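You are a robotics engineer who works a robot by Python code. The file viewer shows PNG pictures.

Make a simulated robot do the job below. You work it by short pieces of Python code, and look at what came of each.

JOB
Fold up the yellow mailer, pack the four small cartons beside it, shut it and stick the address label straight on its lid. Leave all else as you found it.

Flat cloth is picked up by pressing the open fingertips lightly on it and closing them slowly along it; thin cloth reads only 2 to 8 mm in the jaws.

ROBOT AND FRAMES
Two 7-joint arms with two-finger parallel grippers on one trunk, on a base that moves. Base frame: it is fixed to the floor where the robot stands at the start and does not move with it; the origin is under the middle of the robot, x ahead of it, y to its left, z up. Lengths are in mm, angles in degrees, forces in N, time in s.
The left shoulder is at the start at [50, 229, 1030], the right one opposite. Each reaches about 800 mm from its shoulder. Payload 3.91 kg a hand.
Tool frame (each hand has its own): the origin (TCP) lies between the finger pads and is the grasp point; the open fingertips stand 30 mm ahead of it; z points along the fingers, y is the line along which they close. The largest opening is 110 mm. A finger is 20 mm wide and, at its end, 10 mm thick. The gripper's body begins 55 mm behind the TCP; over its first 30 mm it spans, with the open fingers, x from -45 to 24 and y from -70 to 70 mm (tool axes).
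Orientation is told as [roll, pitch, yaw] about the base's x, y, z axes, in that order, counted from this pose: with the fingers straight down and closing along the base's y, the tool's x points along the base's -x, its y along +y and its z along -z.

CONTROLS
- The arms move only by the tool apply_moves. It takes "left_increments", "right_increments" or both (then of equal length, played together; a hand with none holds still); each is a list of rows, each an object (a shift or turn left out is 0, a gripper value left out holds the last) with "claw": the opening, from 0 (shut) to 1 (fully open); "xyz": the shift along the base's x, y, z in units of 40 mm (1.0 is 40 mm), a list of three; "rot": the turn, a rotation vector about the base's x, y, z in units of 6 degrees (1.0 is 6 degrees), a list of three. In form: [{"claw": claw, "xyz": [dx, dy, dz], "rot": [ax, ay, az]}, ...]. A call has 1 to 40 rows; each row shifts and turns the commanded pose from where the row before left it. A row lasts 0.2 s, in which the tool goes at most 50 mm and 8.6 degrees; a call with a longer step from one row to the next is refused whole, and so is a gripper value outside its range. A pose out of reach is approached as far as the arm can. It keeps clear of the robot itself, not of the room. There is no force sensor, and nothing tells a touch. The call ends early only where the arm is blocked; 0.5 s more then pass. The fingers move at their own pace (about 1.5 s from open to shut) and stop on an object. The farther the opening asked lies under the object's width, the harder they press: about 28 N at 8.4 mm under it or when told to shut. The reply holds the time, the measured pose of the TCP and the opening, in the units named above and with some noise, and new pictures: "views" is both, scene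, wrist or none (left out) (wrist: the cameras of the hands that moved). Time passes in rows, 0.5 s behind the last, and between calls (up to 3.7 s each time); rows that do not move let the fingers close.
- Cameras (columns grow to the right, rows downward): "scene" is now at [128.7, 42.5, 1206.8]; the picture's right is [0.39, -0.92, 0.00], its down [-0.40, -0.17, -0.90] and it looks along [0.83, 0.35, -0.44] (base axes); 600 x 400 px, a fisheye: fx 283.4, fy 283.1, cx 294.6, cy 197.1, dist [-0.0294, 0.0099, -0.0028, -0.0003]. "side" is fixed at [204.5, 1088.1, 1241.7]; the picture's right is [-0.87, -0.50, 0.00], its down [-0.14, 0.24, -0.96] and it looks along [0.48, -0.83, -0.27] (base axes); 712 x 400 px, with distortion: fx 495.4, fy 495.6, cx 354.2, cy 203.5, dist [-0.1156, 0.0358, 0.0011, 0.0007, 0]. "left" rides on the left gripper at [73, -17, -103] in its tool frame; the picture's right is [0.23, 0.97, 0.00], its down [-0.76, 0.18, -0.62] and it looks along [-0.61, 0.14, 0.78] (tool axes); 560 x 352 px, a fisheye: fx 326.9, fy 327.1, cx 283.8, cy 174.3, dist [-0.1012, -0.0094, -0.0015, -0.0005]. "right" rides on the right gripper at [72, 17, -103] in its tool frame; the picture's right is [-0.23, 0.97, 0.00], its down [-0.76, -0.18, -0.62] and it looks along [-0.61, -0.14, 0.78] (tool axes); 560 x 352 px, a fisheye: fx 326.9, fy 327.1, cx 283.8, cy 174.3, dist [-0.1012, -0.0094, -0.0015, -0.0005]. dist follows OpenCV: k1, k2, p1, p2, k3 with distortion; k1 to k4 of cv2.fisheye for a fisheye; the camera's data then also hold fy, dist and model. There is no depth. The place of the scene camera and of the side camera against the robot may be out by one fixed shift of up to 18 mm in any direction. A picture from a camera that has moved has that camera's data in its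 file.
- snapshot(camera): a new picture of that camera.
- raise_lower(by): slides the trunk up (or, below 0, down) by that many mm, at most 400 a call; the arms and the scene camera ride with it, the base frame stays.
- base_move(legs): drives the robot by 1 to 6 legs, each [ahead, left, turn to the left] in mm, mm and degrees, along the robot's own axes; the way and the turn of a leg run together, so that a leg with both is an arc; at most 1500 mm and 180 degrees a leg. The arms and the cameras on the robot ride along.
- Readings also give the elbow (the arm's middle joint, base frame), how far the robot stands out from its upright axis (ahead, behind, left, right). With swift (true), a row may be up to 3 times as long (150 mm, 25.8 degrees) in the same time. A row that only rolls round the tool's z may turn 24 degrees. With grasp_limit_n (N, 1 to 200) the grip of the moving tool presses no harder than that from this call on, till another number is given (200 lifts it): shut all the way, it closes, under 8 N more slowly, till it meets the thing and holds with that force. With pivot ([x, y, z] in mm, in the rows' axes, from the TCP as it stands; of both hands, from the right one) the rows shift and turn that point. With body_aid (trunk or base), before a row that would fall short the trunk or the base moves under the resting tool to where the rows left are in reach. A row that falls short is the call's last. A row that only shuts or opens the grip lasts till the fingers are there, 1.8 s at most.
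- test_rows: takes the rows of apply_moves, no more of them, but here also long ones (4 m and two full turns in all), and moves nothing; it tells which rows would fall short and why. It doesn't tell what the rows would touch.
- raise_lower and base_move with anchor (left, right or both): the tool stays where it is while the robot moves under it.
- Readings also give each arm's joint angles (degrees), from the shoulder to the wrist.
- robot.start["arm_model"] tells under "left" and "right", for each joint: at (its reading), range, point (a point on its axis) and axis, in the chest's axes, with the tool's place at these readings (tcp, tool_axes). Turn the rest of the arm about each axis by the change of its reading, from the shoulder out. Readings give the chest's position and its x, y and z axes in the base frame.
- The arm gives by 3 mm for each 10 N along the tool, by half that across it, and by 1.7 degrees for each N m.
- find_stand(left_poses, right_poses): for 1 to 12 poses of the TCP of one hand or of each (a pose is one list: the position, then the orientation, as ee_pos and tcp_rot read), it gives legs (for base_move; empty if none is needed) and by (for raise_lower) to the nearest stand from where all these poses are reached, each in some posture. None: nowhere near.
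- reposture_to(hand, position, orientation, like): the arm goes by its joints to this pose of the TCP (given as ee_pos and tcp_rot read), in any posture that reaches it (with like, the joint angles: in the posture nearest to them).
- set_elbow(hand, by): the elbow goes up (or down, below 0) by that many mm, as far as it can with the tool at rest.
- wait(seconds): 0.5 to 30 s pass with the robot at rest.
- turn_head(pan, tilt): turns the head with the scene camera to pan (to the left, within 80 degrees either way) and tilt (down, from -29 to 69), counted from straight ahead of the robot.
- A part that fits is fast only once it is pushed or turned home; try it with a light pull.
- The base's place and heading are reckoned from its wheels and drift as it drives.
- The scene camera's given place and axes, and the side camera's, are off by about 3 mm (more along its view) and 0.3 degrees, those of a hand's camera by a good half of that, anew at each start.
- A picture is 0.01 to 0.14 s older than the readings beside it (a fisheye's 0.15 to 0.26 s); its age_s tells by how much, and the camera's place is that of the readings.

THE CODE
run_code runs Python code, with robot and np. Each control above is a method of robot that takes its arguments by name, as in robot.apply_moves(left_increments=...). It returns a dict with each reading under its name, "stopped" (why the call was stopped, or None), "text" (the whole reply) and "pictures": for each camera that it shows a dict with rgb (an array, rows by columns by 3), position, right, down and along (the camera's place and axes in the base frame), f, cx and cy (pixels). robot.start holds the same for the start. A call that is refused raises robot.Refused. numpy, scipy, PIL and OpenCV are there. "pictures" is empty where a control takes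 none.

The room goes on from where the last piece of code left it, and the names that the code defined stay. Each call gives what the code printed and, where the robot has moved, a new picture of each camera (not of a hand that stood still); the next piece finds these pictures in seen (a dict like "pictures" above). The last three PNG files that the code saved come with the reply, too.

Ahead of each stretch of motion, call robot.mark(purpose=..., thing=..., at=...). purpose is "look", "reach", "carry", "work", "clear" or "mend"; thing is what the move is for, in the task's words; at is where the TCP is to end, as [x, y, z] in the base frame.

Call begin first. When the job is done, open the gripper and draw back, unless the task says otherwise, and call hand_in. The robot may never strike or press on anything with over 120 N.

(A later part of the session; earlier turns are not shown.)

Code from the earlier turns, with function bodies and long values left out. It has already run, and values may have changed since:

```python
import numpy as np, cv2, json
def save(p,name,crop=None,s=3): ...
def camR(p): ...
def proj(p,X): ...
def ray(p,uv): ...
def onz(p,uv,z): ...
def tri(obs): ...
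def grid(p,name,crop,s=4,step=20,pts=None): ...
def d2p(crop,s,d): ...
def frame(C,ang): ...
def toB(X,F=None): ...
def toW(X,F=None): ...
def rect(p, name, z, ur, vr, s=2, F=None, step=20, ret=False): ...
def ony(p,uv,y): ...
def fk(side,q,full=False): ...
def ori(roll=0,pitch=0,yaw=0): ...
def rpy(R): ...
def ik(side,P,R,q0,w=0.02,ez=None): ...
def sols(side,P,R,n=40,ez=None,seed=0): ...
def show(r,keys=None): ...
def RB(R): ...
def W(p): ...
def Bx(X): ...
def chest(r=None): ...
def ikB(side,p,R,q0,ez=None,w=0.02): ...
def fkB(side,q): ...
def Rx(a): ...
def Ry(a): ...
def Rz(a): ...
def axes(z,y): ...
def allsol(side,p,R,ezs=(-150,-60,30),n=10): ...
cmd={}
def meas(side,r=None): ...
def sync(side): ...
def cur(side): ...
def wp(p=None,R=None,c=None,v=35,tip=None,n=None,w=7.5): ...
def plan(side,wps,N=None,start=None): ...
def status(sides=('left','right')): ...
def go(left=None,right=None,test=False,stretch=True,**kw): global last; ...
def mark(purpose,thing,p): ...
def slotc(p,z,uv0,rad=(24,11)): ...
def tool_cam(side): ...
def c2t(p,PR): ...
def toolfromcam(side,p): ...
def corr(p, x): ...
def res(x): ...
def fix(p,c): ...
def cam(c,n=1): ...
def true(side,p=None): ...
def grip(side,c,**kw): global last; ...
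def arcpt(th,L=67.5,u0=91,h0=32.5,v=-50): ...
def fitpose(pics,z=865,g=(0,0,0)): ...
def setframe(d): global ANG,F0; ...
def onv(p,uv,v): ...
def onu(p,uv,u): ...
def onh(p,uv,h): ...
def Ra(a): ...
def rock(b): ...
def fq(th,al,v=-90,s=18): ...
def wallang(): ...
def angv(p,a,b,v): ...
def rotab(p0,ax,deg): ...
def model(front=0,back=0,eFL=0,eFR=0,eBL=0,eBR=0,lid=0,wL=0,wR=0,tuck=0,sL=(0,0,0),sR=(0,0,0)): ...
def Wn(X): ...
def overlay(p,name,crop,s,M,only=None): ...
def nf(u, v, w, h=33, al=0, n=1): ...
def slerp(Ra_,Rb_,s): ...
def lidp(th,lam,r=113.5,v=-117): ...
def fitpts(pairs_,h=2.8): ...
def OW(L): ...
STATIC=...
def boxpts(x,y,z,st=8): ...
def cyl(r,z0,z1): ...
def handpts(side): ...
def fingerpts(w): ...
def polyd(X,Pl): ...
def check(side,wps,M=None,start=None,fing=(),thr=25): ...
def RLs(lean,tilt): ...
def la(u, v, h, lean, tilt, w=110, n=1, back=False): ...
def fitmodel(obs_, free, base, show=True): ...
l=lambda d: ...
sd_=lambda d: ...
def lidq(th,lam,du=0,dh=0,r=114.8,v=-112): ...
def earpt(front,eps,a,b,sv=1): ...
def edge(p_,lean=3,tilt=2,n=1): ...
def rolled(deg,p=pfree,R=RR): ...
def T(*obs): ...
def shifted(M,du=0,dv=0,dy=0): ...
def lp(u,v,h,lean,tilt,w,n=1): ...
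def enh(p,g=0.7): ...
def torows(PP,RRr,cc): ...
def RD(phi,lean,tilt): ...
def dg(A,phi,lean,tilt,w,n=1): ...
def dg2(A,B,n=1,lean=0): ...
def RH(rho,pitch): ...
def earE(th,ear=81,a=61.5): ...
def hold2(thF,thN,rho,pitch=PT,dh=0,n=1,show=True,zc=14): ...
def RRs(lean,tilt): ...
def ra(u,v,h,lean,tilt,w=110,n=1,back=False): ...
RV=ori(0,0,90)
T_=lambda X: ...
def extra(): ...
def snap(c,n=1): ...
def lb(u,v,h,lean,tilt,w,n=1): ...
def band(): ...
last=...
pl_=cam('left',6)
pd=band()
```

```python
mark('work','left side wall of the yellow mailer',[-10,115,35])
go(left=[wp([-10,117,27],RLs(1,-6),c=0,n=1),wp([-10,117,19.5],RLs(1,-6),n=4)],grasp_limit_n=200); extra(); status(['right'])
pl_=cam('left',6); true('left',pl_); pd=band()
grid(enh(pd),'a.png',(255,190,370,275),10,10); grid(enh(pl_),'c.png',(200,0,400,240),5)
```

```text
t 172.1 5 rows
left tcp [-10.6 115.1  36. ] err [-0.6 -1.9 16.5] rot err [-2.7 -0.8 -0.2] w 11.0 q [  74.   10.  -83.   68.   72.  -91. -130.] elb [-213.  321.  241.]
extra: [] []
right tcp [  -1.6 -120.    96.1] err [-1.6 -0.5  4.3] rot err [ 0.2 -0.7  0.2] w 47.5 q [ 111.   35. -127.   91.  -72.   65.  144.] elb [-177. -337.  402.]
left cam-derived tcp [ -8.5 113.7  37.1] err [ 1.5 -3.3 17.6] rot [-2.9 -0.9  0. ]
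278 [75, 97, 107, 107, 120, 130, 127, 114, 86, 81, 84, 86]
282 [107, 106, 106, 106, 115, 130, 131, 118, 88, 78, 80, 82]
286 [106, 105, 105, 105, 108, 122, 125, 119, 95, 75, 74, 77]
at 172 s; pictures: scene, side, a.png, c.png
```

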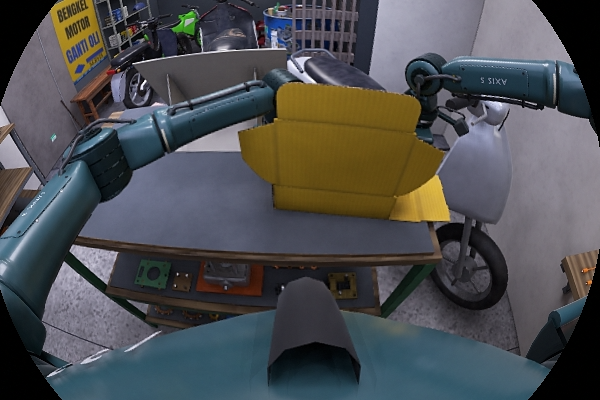

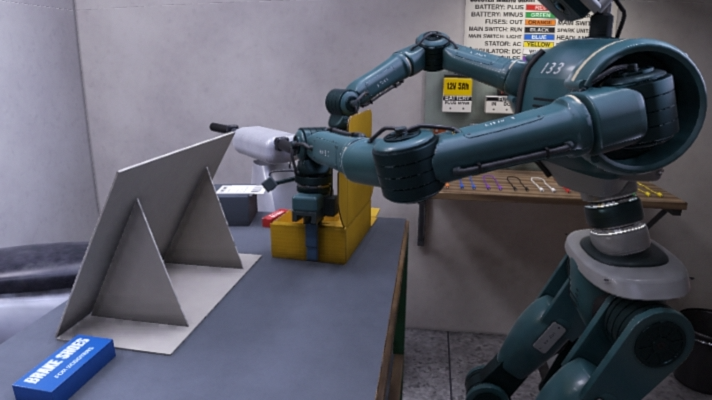

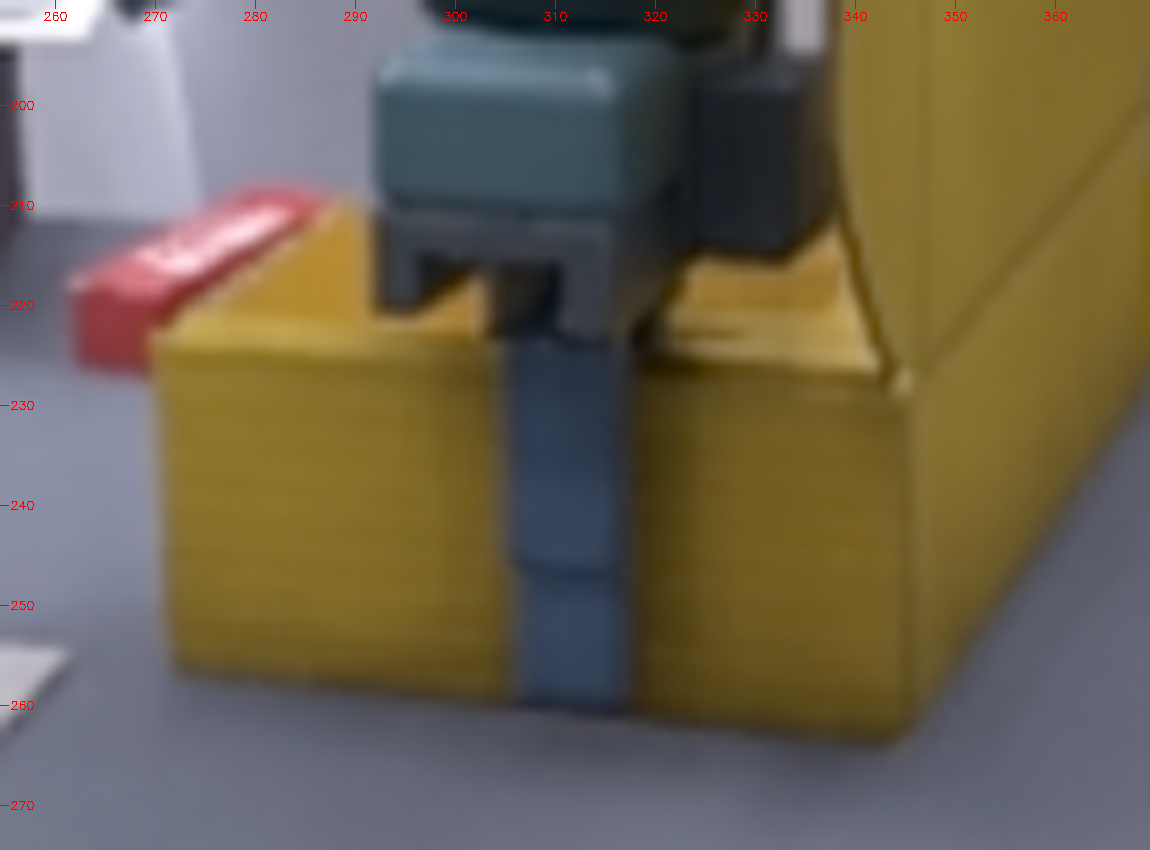

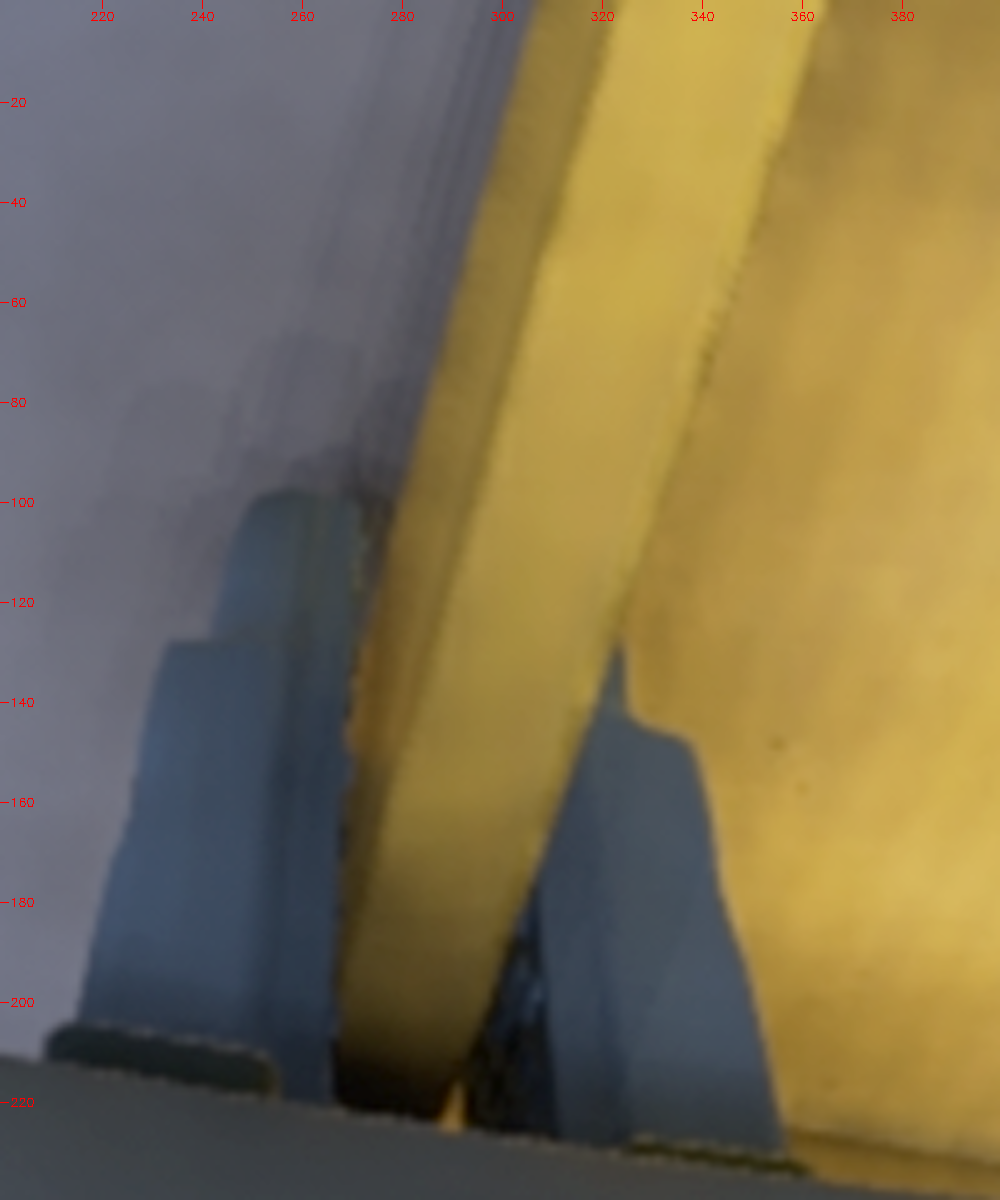

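```python
mark('clear','left side wall of the yellow mailer',[-10,105,38])
go(left=[wp([-10,116,36],RLs(1,-2.5),n=2),wp([-10,114.5,39.5],RLs(1,0),c=14,n=2),wp([-10,107,40.5],RLs(1,0),c=29,n=3)]); extra()
pl_=cam('left',6); true('left',pl_); pd=band()
grid(enh(pd),'a.png',(255,190,370,275),10,10); grid(enh(pl_),'c.png',(200,0,400,240),5)
```

```text
t 174.4 7 rows
left tcp [-10.4 106.4  36. ] err [-0.4 -0.6 -4.5] rot err [ 0.2 -0.2  0. ] w 29.4 q [  74.   10.  -81.   69.   74.  -90. -130.] elb [-214.  324.  235.]
extra: [] []
left cam-derived tcp [ -9.3 105.6  37.7] err [ 0.7 -1.4 -2.8] rot [ 0.2 -0.2 -0.1]
278 [87, 111, 105, 101, 126, 137, 132, 121, 93, 83, 85, 87]
282 [102, 101, 100, 103, 120, 132, 131, 124, 100, 79, 79, 83]
286 [104, 102, 102, 101, 106, 116, 118, 113, 98, 76, 73, 77]
at 174 s; pictures: scene, left, side, a.png, c.png
```

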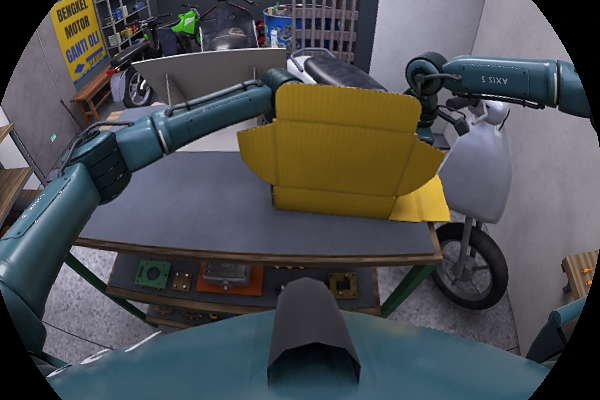

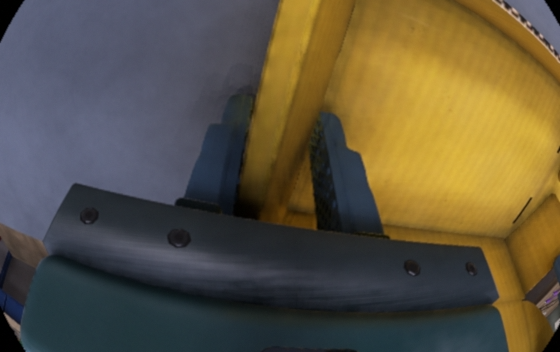

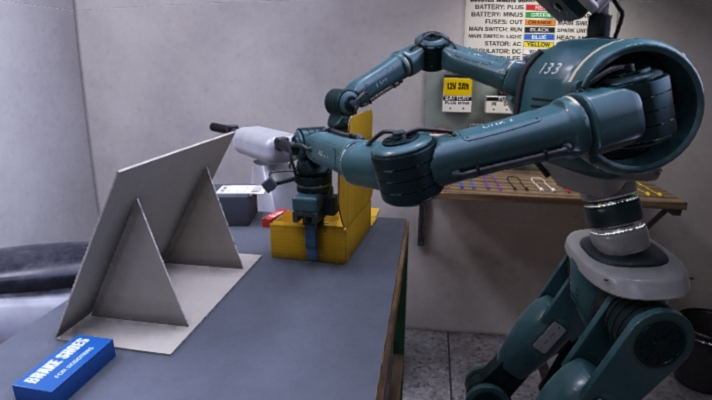

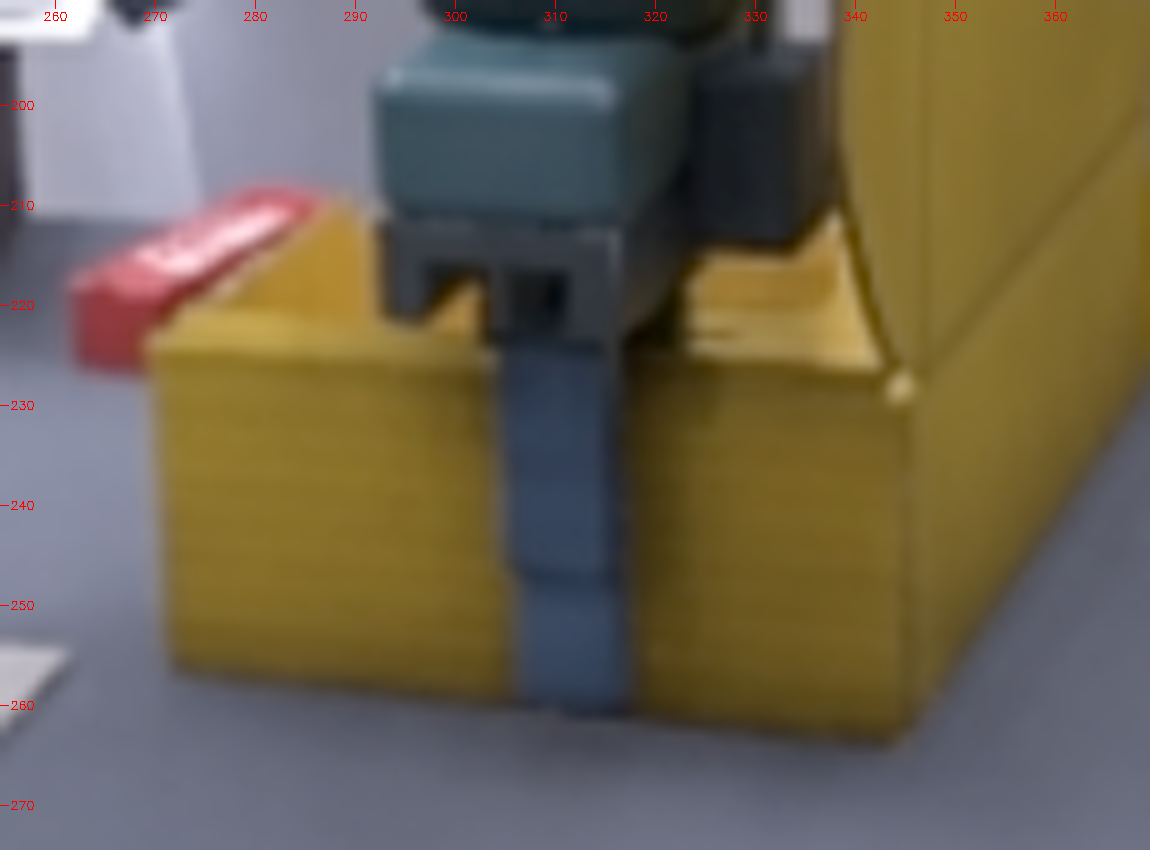

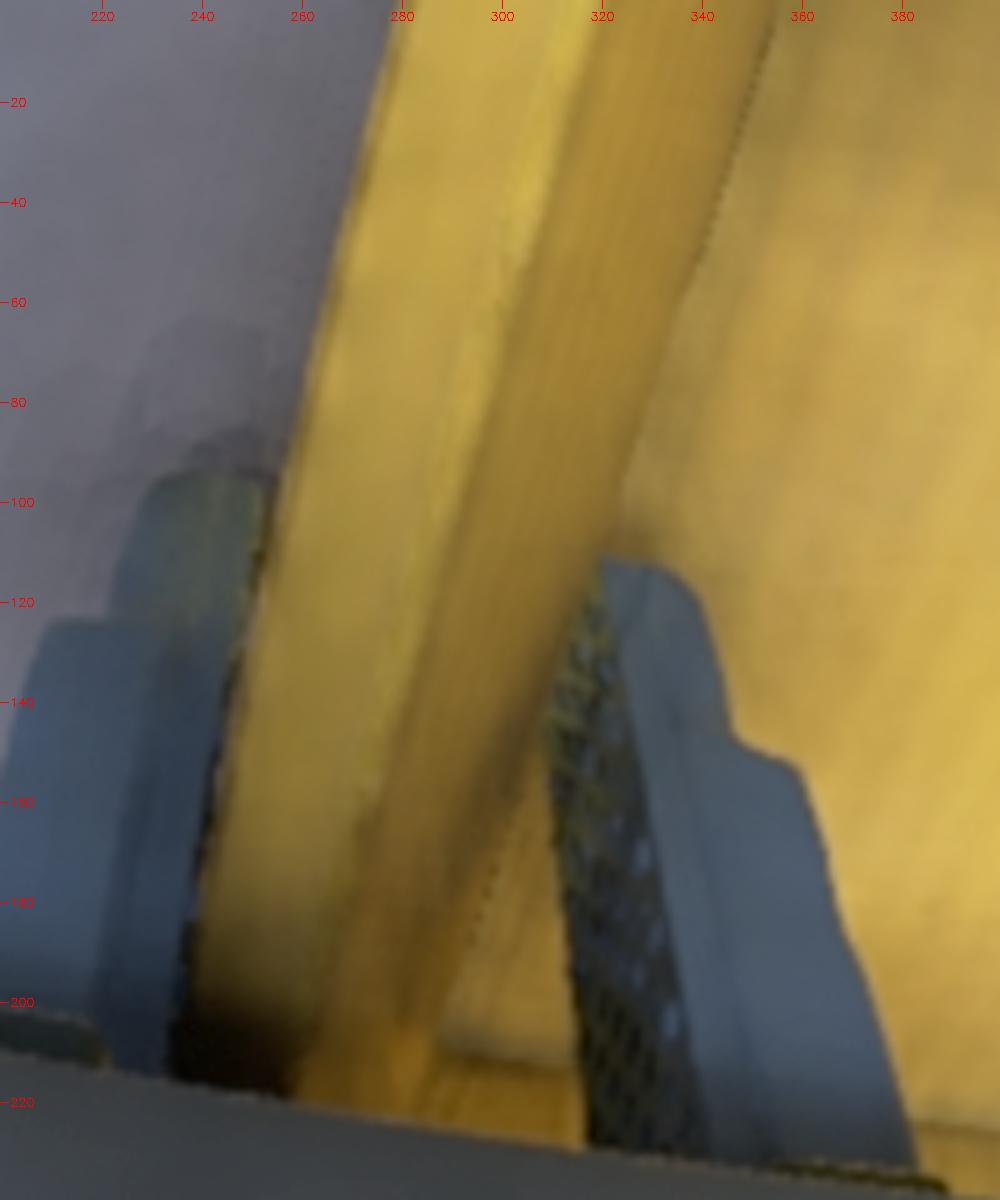

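```python
print([ (j['range']) for j in robot.start['arm_model']['right']['joints']] if 'joints' in robot.start['arm_model']['right'] else robot.start['arm_model']['right'].keys())
from scipy.spatial import cKDTree
PL=np.array([-10,114,39.]); RL_=RLs(1,-4)
Lp=np.concatenate([PL+handpts('left')@RL_.T,PL+fingerpts(12)@RL_.T]); tree=cKDTree(Lp)
HR=np.concatenate([handpts('right'),fingerpts(2)]); HRb=handpts('right')
Mw=model(front=91,back=91,eFL=89,eFR=80,eBL=89,eBR=80,lid=3,sL=(90,90,90))
obsW={k:Mw[k] for k in ('front','back','lid','wL','tuck','base','eFR','eBR')}; obsW.update({k:Bx(v) for k,v in STATIC.items()})
res=[]
for uc in (40,50,58):
  for tau in (35,45,55,65):
    for psi in (0,15,30,45):
      for gam in range(0,360,30):
        R=Rz(psi)@Rx(tau)@ori(0,0,gam); P=np.array([uc,110,73.5])-R@[0,0,30]
        X=P+HR@R.T; dL=tree.query(X)[0].min()
        if dL<12: continue
        dW=min(polyd(P+HRb@R.T,v).min() for v in obsW.values())
        res.append((round(min(dL,dW),1),uc,tau,psi,gam,round(dL,1),round(dW,1)))
res.sort(reverse=True); print(len(res)); 
for r in res[:60]: print(r)
```

```text
dict_keys(['at', 'range', 'point', 'axis', 'slides', 'tcp', 'tool_axes'])
115
(np.float64(24.4), 58, 65, 45, 60, np.float64(30.1), np.float64(24.4))
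(np.float64(22.2), 58, 55, 45, 60, np.float64(22.2), np.float64(30.4))
(np.float64(20.6), 40, 65, 45, 210, np.float64(20.6), np.float64(21.5))
(np.float64(20.2), 50, 65, 45, 240, np.float64(28.8), np.float64(20.2))
(np.float64(19.6), 58, 65, 45, 30, np.float64(22.9), np.float64(19.6))
(np.float64(19.4), 40, 65, 45, 240, np.float64(19.4), np.float64(20.3))
(np.float64(19.2), 50, 65, 45, 210, np.float64(23.0), np.float64(19.2))
(np.float64(18.7), 58, 55, 30, 210, np.float64(18.7), np.float64(26.7))
(np.float64(18.7), 58, 55, 30, 30, np.float64(18.7), np.float64(33.5))
(np.float64(18.7), 50, 55, 45, 60, np.float64(18.7), np.float64(24.5))
(np.float64(18.6), 58, 55, 45, 270, np.float64(18.6), np.float64(30.9))
(np.float64(18.6), 58, 55, 45, 90, np.float64(18.6), np.float64(22.7))
(np.float64(17.8), 58, 65, 30, 90, np.float64(24.5), np.float64(17.8))
(np.float64(17.8), 40, 65, 45, 90, np.float64(17.8), np.float64(17.8))
(np.float64(17.7), 58, 65, 45, 210, np.float64(22.9), np.float64(17.7))
(np.float64(17.7), 58, 65, 45, 90, np.float64(27.8), np.float64(17.7))
(np.float64(17.6), 58, 65, 45, 240, np.float64(30.1), np.float64(17.6))
(np.float64(17.6), 50, 65, 45, 90, np.float64(25.9), np.float64(17.6))
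(np.float64(17.0), 40, 55, 45, 240, np.float64(17.7), np.float64(17.0))
(np.float64(16.6), 58, 65, 45, 180, np.float64(16.6), np.float64(26.4))
(np.float64(16.6), 58, 65, 45, 0, np.float64(16.6), np.float64(34.2))
(np.float64(16.5), 58, 65, 30, 30, np.float64(23.7), np.float64(16.5))
(np.float64(16.5), 50, 65, 30, 30, np.float64(16.5), np.float64(18.1))
(np.float64(16.4), 50, 65, 45, 60, np.float64(28.8), np.float64(16.4))
(np.float64(16.3), 50, 55, 45, 30, np.float64(16.3), np.float64(30.8))
(np.float64(16.2), 58, 55, 45, 30, np.float64(16.2), np.float64(34.4))
(np.float64(16.2), 50, 55, 45, 270, np.float64(16.2), np.float64(30.9))
(np.float64(16.2), 50, 55, 45, 90, np.float64(16.2), np.float64(27.9))
(np.float64(16.0), 58, 65, 30, 270, np.float64(25.6), np.float64(16.0))
(np.float64(16.0), 58, 65, 30, 240, np.float64(23.5), np.float64(16.0))
(np.float64(16.0), 50, 55, 30, 30, np.float64(16.0), np.float64(27.9))
(np.float64(15.9), 58, 65, 45, 270, np.float64(27.8), np.float64(15.9))
(np.float64(15.9), 50, 65, 45, 270, np.float64(25.9), np.float64(15.9))
(np.float64(15.9), 40, 65, 45, 270, np.float64(17.8), np.float64(15.9))
(np.float64(15.5), 40, 55, 45, 210, np.float64(16.3), np.float64(15.5))
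(np.float64(15.0), 58, 65, 45, 330, np.float64(16.6), np.float64(15.0))
(np.float64(15.0), 40, 55, 45, 60, np.float64(15.0), np.float64(19.4))
(np.float64(14.6), 50, 55, 30, 210, np.float64(14.6), np.float64(23.5))
(np.float64(14.4), 58, 65, 30, 210, np.float64(22.4), np.float64(14.4))
(np.float64(14.1), 58, 55, 30, 240, np.float64(14.1), np.float64(30.8))
(np.float64(14.0), 58, 55, 30, 270, np.float64(14.0), np.float64(27.4))
(np.float64(13.7), 50, 65, 45, 30, np.float64(23.0), np.float64(13.7))
(np.float64(13.6), 58, 55, 15, 120, np.float64(13.6), np.float64(22.4))
(np.float64(13.6), 40, 55, 45, 270, np.float64(13.6), np.float64(30.9))
(np.float64(13.4), 58, 65, 45, 150, np.float64(16.9), np.float64(13.4))
(np.float64(12.7), 58, 55, 45, 300, np.float64(12.7), np.float64(21.1))
(np.float64(12.7), 58, 55, 45, 120, np.float64(12.7), np.float64(21.1))
(np.float64(12.6), 58, 55, 30, 90, np.float64(12.6), np.float64(26.1))
(np.float64(12.5), 58, 65, 30, 0, np.float64(22.0), np.float64(12.5))
(np.float64(12.2), 50, 55, 30, 120, np.float64(12.2), np.float64(13.2))
(np.float64(12.1), 50, 65, 30, 240, np.float64(16.0), np.float64(12.1))
(np.float64(12.1), 50, 55, 45, 240, np.float64(24.1), np.float64(12.1))
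(np.float64(11.5), 50, 65, 30, 90, np.float64(20.7), np.float64(11.5))
(np.float64(11.2), 50, 55, 30, 300, np.float64(13.2), np.float64(11.2))
(np.float64(10.9), 58, 65, 45, 120, np.float64(20.8), np.float64(10.9))
(np.float64(10.9), 58, 65, 30, 180, np.float64(21.9), np.float64(10.9))
(np.float64(10.6), 58, 65, 45, 300, np.float64(20.8), np.float64(10.6))
(np.float64(10.6), 50, 55, 45, 210, np.float64(16.3), np.float64(10.6))
(np.float64(10.4), 50, 65, 30, 270, np.float64(21.8), np.float64(10.4))
(np.float64(9.5), 58, 55, 30, 60, np.float64(13.8), np.float64(9.5))
at 174 s; pictures: none, as the robot has not moved
```

```python
LI=[lb(-9,121.5,16,1,2,60,3),lb(-9,122,34,2,6,90,3),lb(-9,122,56,3,10,88,2),lb(-9,121.5,63,3,16,62,2),lb(-9,121.3,68,3,22,28,3),lb(-9,121.3,73,3,25,11,3)]
Mq=shifted(model(front=91,back=91,lid=3),2.5,2.3); Mq={k:Mq[k] for k in('lid','wL','tuck','front','back')}
e=check('left',LI,Mq,thr=60); go(left=LI,test=True)
mark('mend','left side wall of the yellow mailer',Bx(e[0]))
go(left=LI); extra(); status(['right'])
pl_=cam('left',6); P_,R_=true('left',pl_); pd=band(); w=last['left_width']; print('A',P_+R_@[0,w/2,30],'B',P_+R_@[0,-w/2,30])
grid(enh(pd),'a.png',(255,190,370,275),10,10); grid(enh(pl_),'c.png',(200,0,440,240),5)
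```

```text
left 16 rows {'signboard': (48.5, 16), 'gusR': (57.1, 15), 'lid': (3.1, 0), 'wL': (3.6, 0), 'tuck': (1.7, 0), 'back': (41.7, 0), 'hmin': (95.1, 0), 'f:hmin': (10.3, 0)}
16 rows; every row is in reach
t 178.7 16 rows
left tcp [ -7.6 125.9  97.4] err [-0.2 -3.1 -5.1] rot err [0.5 0.1 0.2] w 60.6 q [  70.   22.  -67.   75.   88.  -86. -138.] elb [-236.  380.  226.]
extra: [] []
right tcp [   1.  -121.3   94.1] err [ 1.  -1.8  2.3] rot err [ 0.3 -0.4  0.1] w 48.1 q [ 111.   35. -127.   91.  -72.   65.  144.] elb [-179. -334.  399.]
left cam-derived tcp [ -6.7 127.   97.3] err [ 0.7 -2.  -5.2] rot [ 0.4 -0.1  0.2]
278 [54, 56, 59, 59, 58, 59, 59, 58, 59, 59, 59, 59]
282 [50, 53, 56, 57, 57, 58, 59, 57, 57, 58, 57, 58]
286 [47, 50, 53, 54, 53, 55, 55, 55, 55, 55, 55, 56]
A [-7.3 86.9 82.6] B [ -8.8 142.   57.5]
at 179 s; pictures: scene, left, side, a.png, c.png
```

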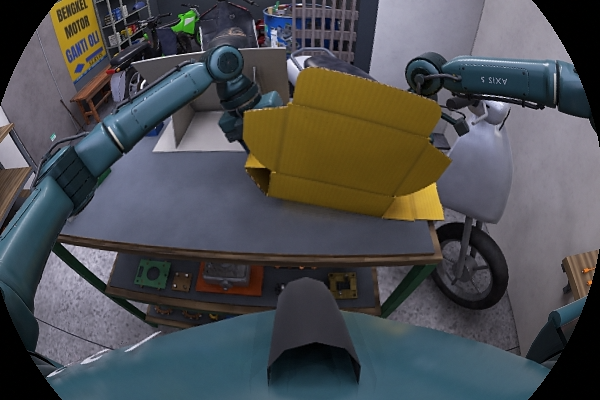

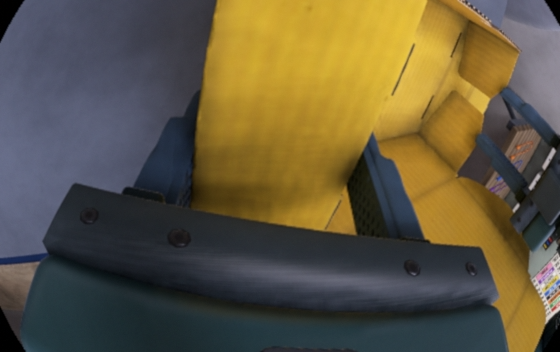

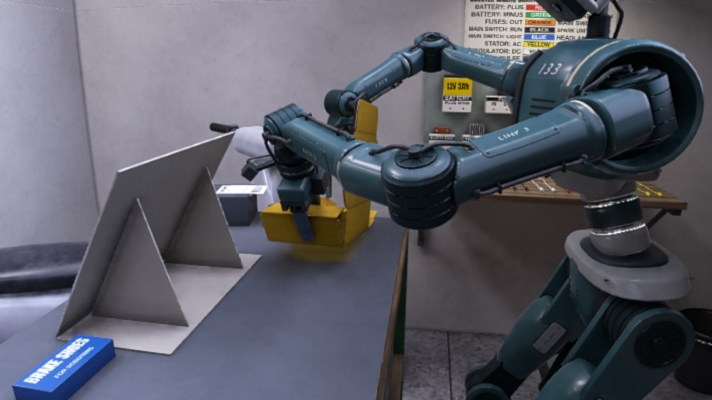

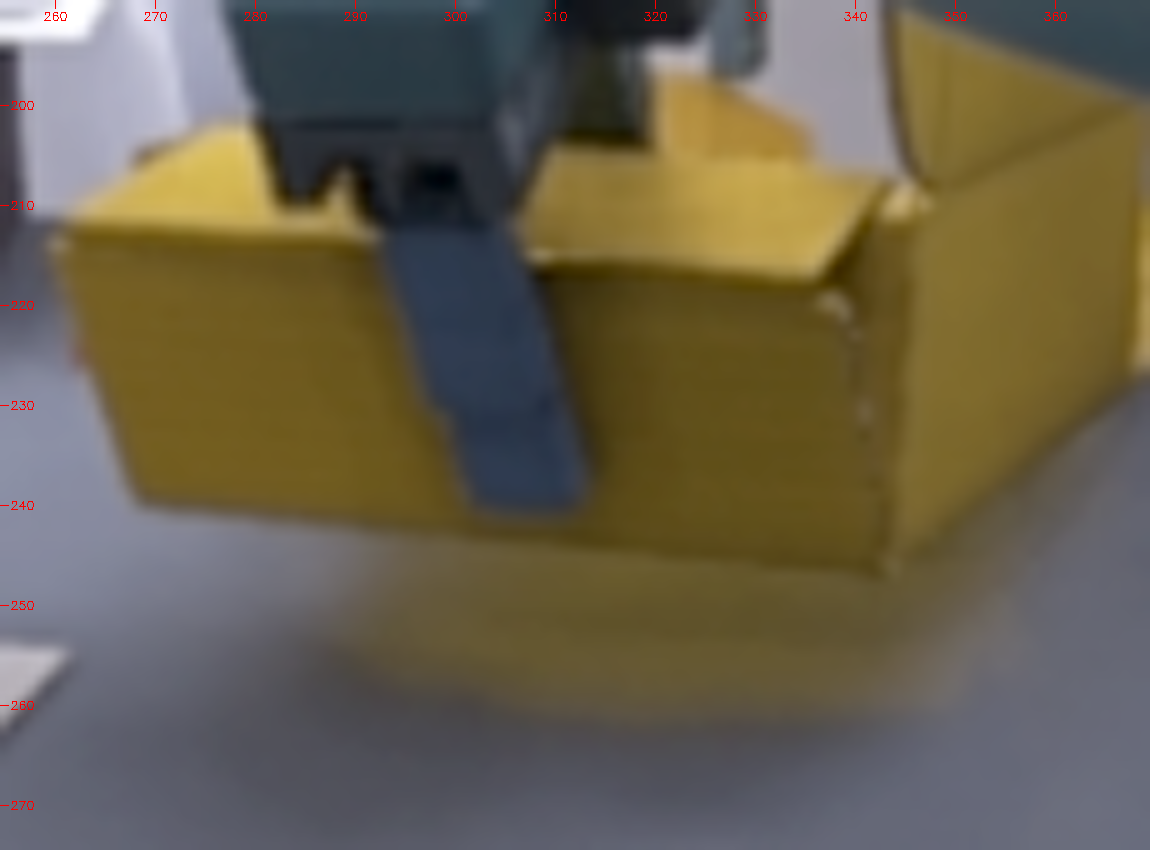

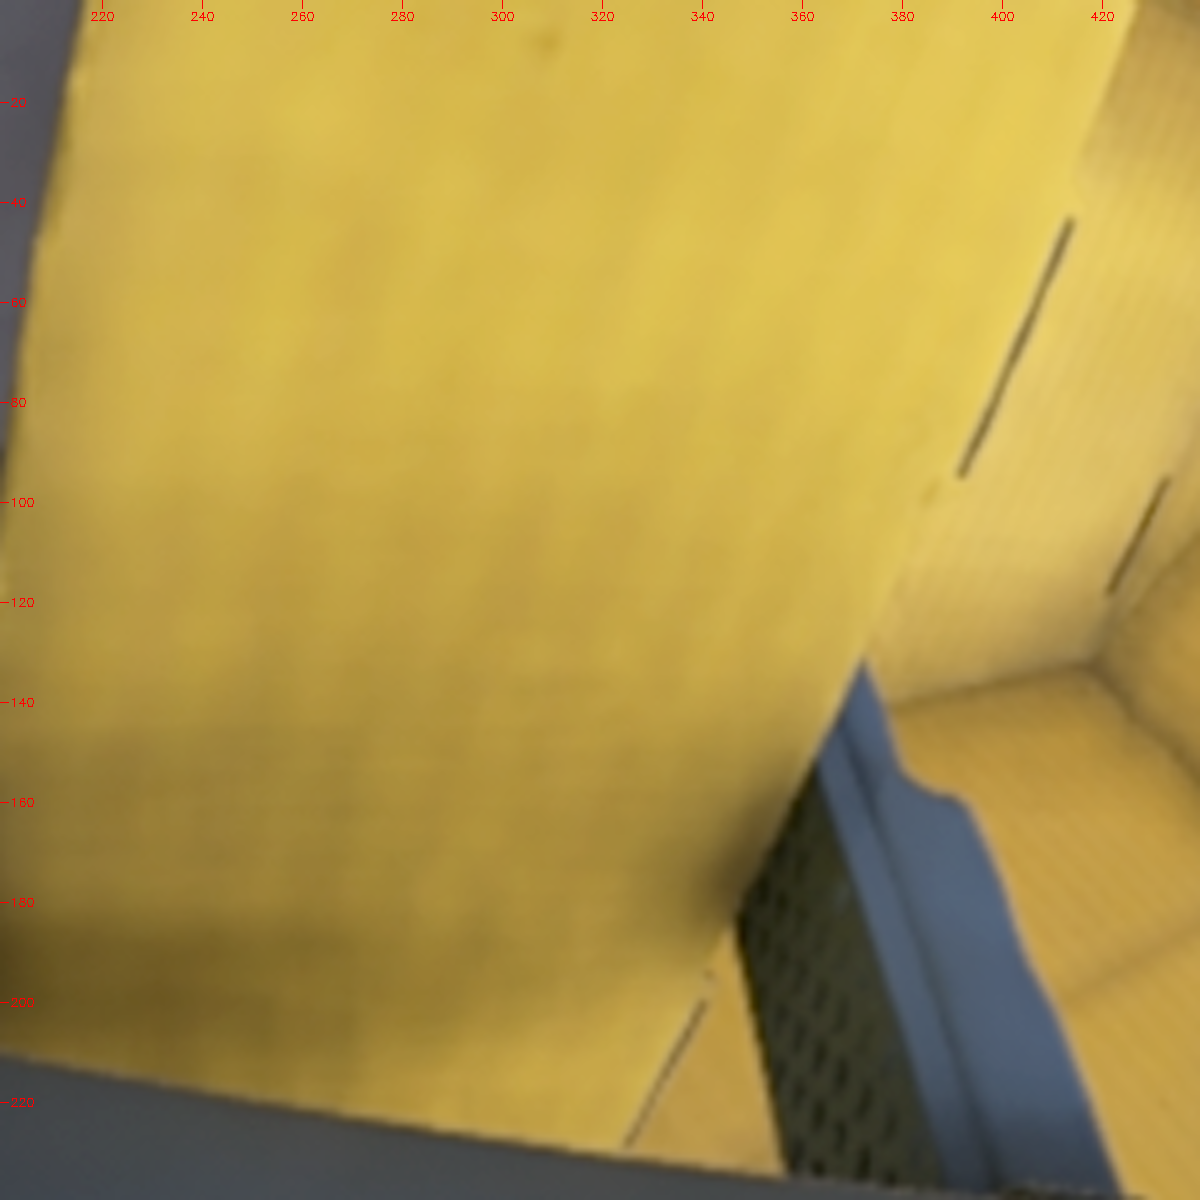

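```python
p,R=cur('left'); print(p)
cmd['left'][2]=60.
ax=np.array([0,np.sin(np.radians(25)),np.cos(np.radians(25))])
p1=p+[0,2.5,-31]
mark('mend','yellow mailer',p1)
go(left=[wp(p1,R,c=60,n=4),wp(p1+[0,1,0],R,c=104,n=4),wp(p1+[0,1,0],R,n=1)]); status(['right'])
pl_=cam('left',4); P_,R_=true('left',pl_); pd=cam('side',6); ps=cam('scene',4); pr=cam('right',4)
Mr=shifted(model(front=90,back=90,eFL=82,eFR=80,eBL=82,eBR=79,lid=2,sL=(45,48,52)),2.5,2.3,0)
overlay(enh(pd),'a.png',(245,170,400,285),7,Mr); overlay(pr,'b.png',(0,0,560,352),2,Mr); overlay(enh(ps),'c.png',(190,70,470,240),4,Mr)
```

```text
[ -7.5 129.  102.5]
t 181.3 9 rows
left tcp [ -7.3 130.   66.8] err [ 0.1 -2.5 -4.7] rot err [0.4 0.1 0.4] w 104.0 q [  68.   22.  -67.   74.   87.  -83. -140.] elb [-240.  382.  214.]
right tcp [   1.2 -121.    94.5] err [ 1.2 -1.5  2.7] rot err [ 0.3 -0.5  0.1] w 48.1 q [ 111.   35. -127.   91.  -72.   65.  144.] elb [-179. -334.  399.]
left cam-derived tcp [ -7.4 129.   69.6] err [ 0.1 -3.5 -1.9] rot [ 0.2 -0.   0.3]
at 181 s; pictures: scene, left, side, a.png, b.png, c.png
```

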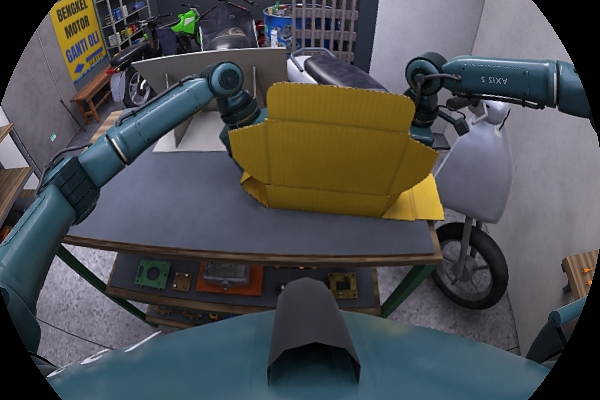

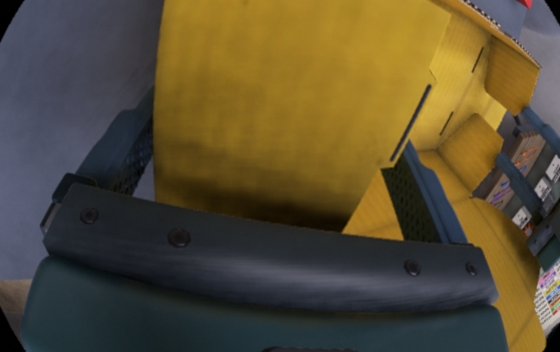

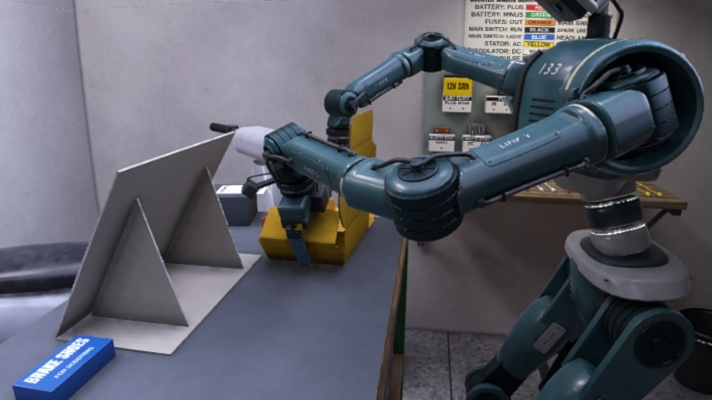

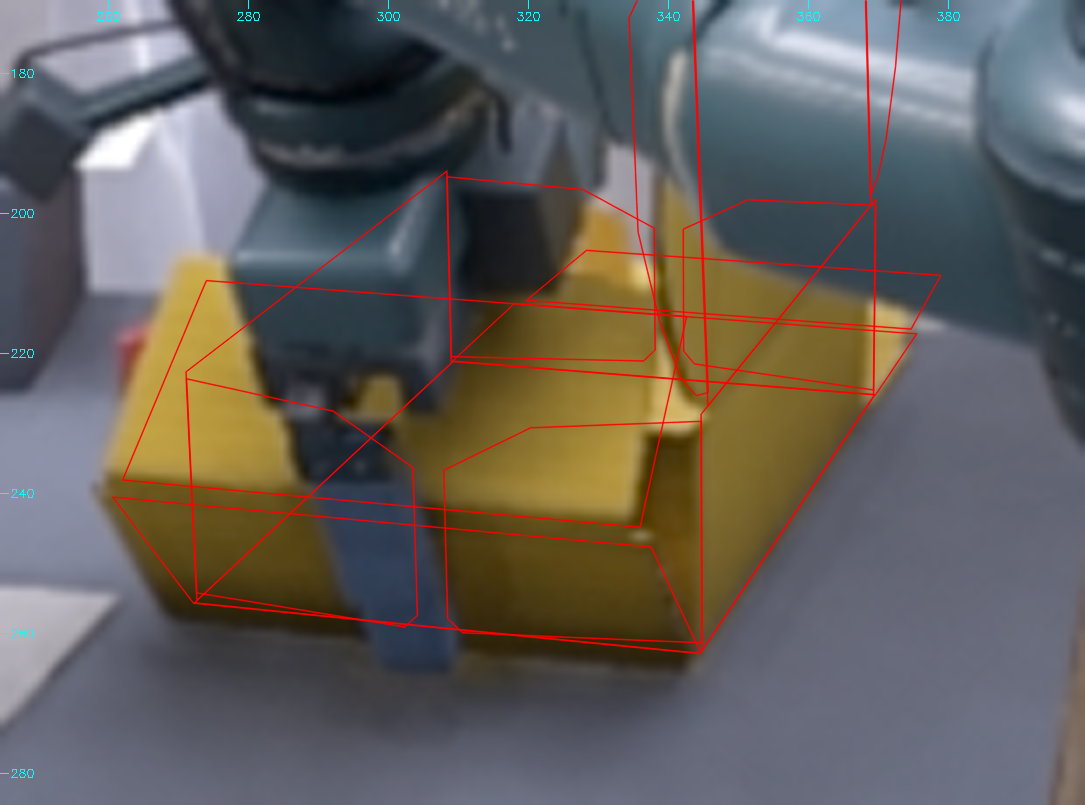

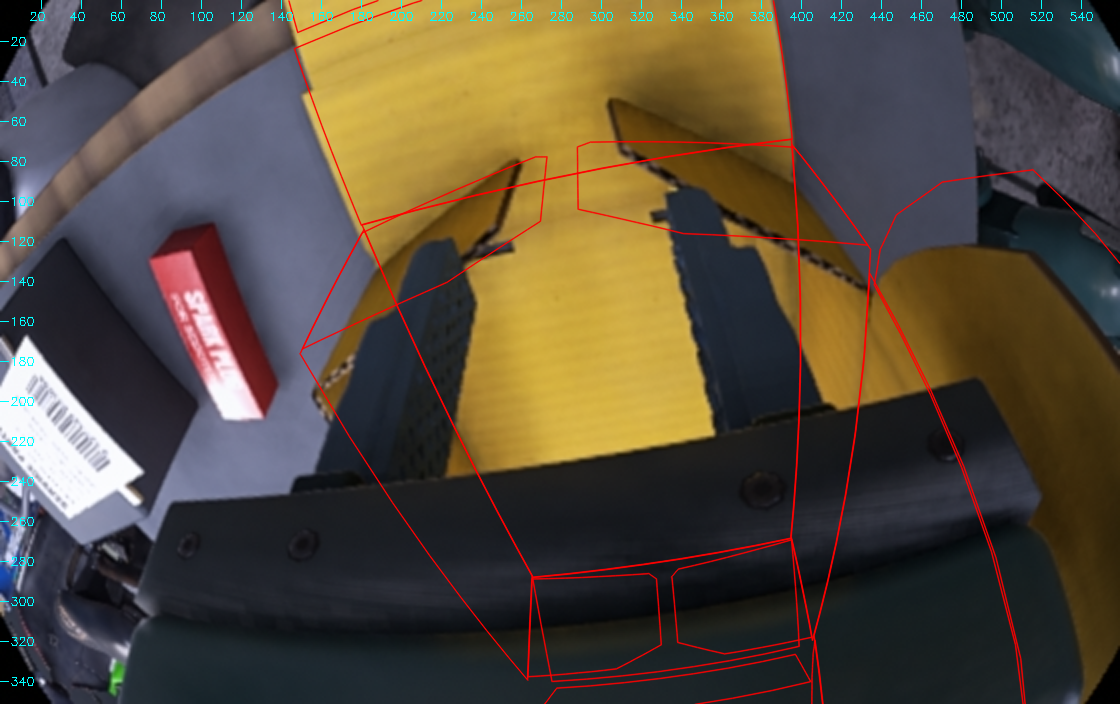

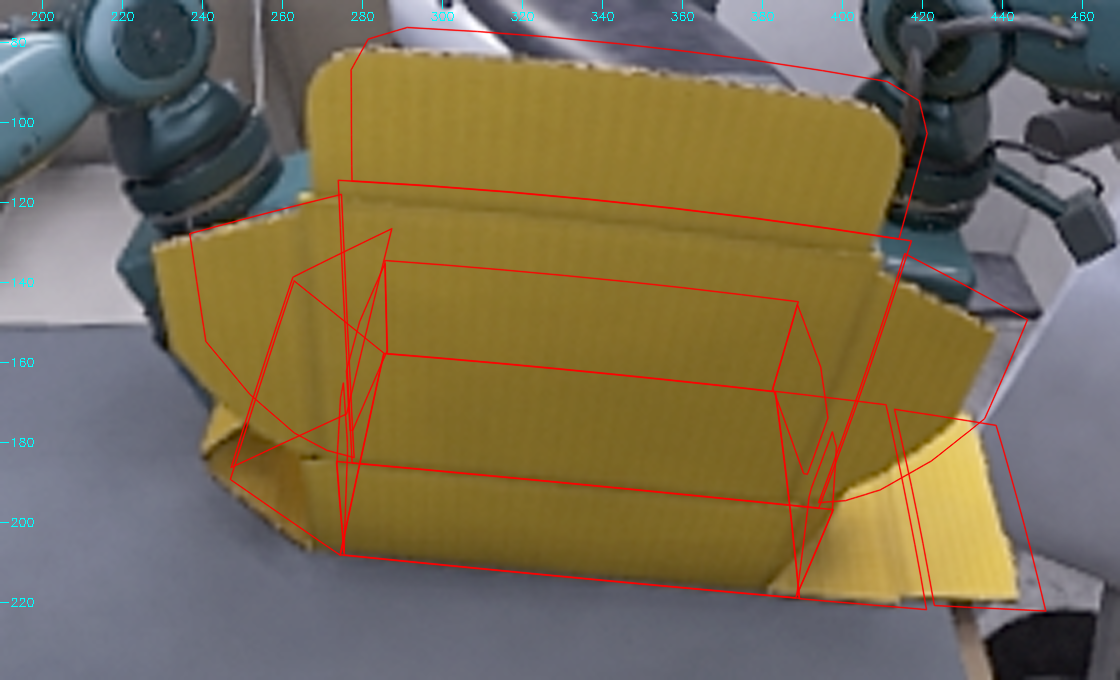

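```python
obs=[(pr,'oR',2,(150.5,46.5)),(pr,'base',1,(187.5,133)),(pr,'base',0,(396.5,87)),(pr,'eFR',1,(156,199)),(pr,'eBR',1,(434,145)),(pr,'eBR',4,(304.5,49.5)),(pr,'eBR',3,(310,73)),(pr,'eFR',4,(259.5,80)),(pr,'eFR',3,(249,113)),
(ps,'back',3,(266.8,206.5)),(ps,'back',0,(381.5,217.5)),(ps,'iR',3,(443.8,219.3)),(ps,'lid',2,(264.5,117.5)),(ps,'lid',1,(409.5,132.5)),(ps,'oL',3,(240,183)),
(pd,'oL',1,(268.5,257.5)),(pd,'oL',0,(342.5,265)),(pd,'oL',2,(258,239)),(pd,'oL',3,(337.3,246.3)),(pd,'iL',2,(270,206.5)),(pl_,'iL',2,(452,8))]
f=fitmodel(obs[:-1],dict(du=3,dv=15,dy=0,front=90,back=90,lid=0,eFR=60,eBR=58,sL0=47,sL2=50),dict(sL=(45,48,52),eFL=82,eBL=82))
setframe([f['du'],f['dv'],f['dy']])
Mr=model(front=f['front'],back=f['back'],eFL=82,eFR=f['eFR'],eBL=82,eBR=f['eBR'],lid=f['lid'],sL=(f['sL0'],48,f['sL2']))
overlay(pl_,'a.png',(0,0,560,352),2,Mr); overlay(pr,'b.png',(0,0,560,352),2,Mr)
print(Mr['oL'][2],Mr['iL'][1],Mr['iL'][2]); status(); p,R=cur('left'); print('A',p+R@[0,52,30],'B',p+R@[0,-52,30]); print(cur('right'))
```

```text
{'du': 2.8, 'dv': 18.0, 'dy': 0.6, 'front': 87.3, 'back': 87.8, 'lid': 1.3, 'eFR': 64.8, 'eBR': 51.8, 'sL0': 51.4, 'sL2': 39.0} res [ 0.5 -0.5 -0.8 -1.5 -1.9  2.2  0.7 -2.  -0.1  1.3 -1.7 -1.1  0.6  0.6 -0.2 -0.3 -0.2  0.7  1.1  1.3 -0.4  0.1  0.8  1.2 -2.2  0.5 -0.5 -0.9  1.8  4.5  0.7
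  1.2  0.6  0.8  0.7  0.8 -0.5  0.4  1.  -0.5]
[ 74.  157.4  56.6] [ 71.  156.5  61.5] [ 68.5 105.7 106.7]
left tcp [ -9.  112.1  66.8] err [ 0.1 -2.5 -4.7] rot err [0.4 0.1 0.4] w 104.0 q [  68.   22.  -67.   74.   87.  -83. -140.] elb [-239.  366.  214.]
right tcp [  -3.1 -139.    94.5] err [ 1.1 -1.5  2.7] rot err [ 0.3 -0.5  0.1] w 48.1 q [ 111.   35. -127.   91.  -72.   65.  144.] elb [-185. -350.  399.]
A [-10.   54.8  66.3] B [-11.3 149.1  22.4]
(array([  -4.2, -137.5,   91.8]), array([[-0., -1.,  0.],
       [-1.,  0.,  0.],
       [ 0.,  0., -1.]]))
at 181 s; pictures: a.png, b.png
```

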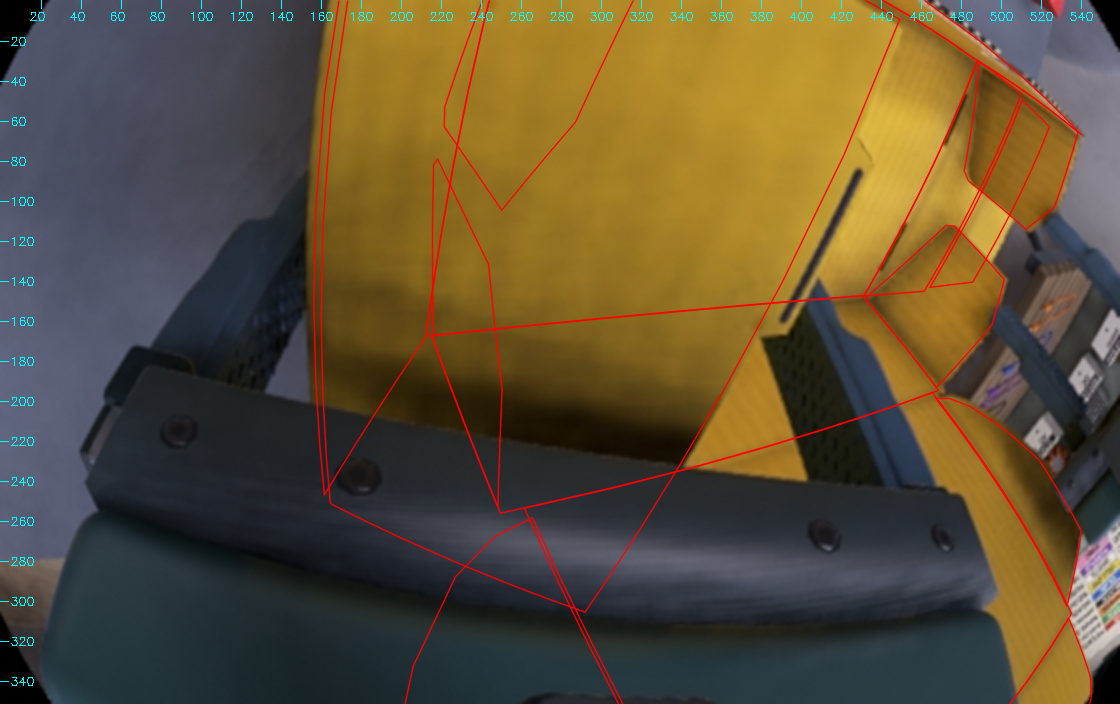

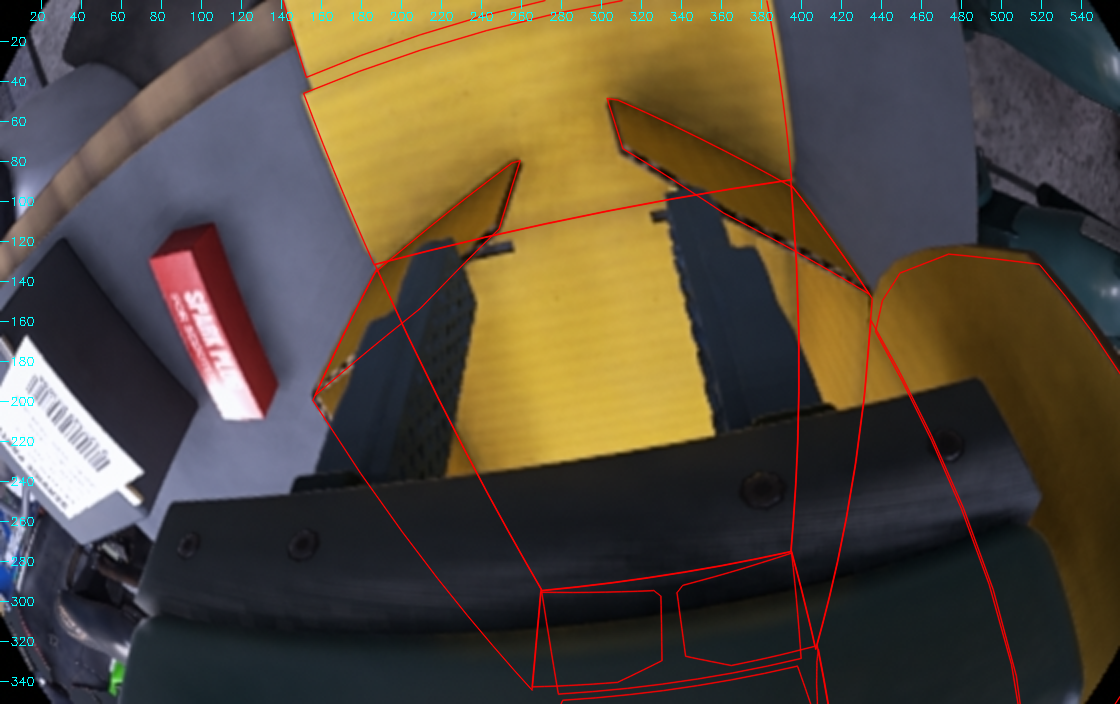

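```python
OFF=np.array([0,2.7,3.5])
def lB(v,h,tilt,w,n=1,u=-8,lean=3): return lb(u,v+OFF[1],h+OFF[2],lean,tilt,w,n)
LJ=[lB(161,46,25,104,2),lB(156,48.3,25,104,1),lB(144,56.5,25,100,1.3),lB(131.6,62,25,92,1.3),lB(119.5,65,25,72,1.5),lB(118,66,25,36,3),lB(118,69.5,25,12,3),lB(118,69.5,25,12,1)]
Mq=model(front=88,back=88,lid=1.5); Mq={k:Mq[k] for k in('lid','wL','tuck','front','back')}
e=check('left',LJ,Mq,thr=60)
mark('mend','left side wall of the yellow mailer',Bx(e[0]))
go(left=LJ,right=[wp([-1.5,-122,91.8],RV,c=44,n=4),wp([-1.5,-122,91.8],RV,n=10)]); extra()
pl_=cam('left',6); P_,R_=true('left',pl_); pd=cam('side',8); pr=cam('right',3); w=last['left_width']; print('A',P_+R_@[0,w/2,30],'B',P_+R_@[0,-w/2,30])
Mr=model(front=88,back=88,eFL=88,eFR=78,eBL=88,eBR=78,lid=1.5,sL=(88,55,55))
overlay(enh(pd),'a.png',(250,190,370,280),10,Mr,only=['oL','iL']); overlay(enh(pl_),'c.png',(200,0,440,240),5,Mr,only=['oL','iL']); overlay(pr,'b.png',(0,0,560,352),2,Mr)
```

```text
left 15 rows {'signboard': (41.5, 6), 'gusR': (48.9, 0), 'lid': (28.4, 8), 'wL': (23.9, 0), 'tuck': (36.0, 7), 'hmin': (90.5, 0), 'f:hmin': (17.6, 0)}
t 184.9 15 rows
left tcp [ -8.5 127.4 100.1] err [-2.  -0.6 -2.6] rot err [ 0.7 -0.2  0.1] w 13.0 q [  70.   24.  -65.   75.   88.  -87. -139.] elb [-241.  376.  231.]
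right tcp [  -0.2 -122.8   96.1] err [ 1.3 -0.8  4.3] rot err [ 0.4 -0.7  0.1] w 43.3 q [ 110.   32. -126.   90.  -72.   66.  145.] elb [-178. -339.  402.]
extra: [] []
left cam-derived tcp [ -5.9 126.8 100.4] err [ 0.6 -1.1 -2.3] rot [ 0.5 -0.3  0. ]
A [ -7.  108.4  75.8] B [ -7.3 120.3  70.4]
at 185 s; pictures: scene, right, left, side, a.png, c.png, b.png
```

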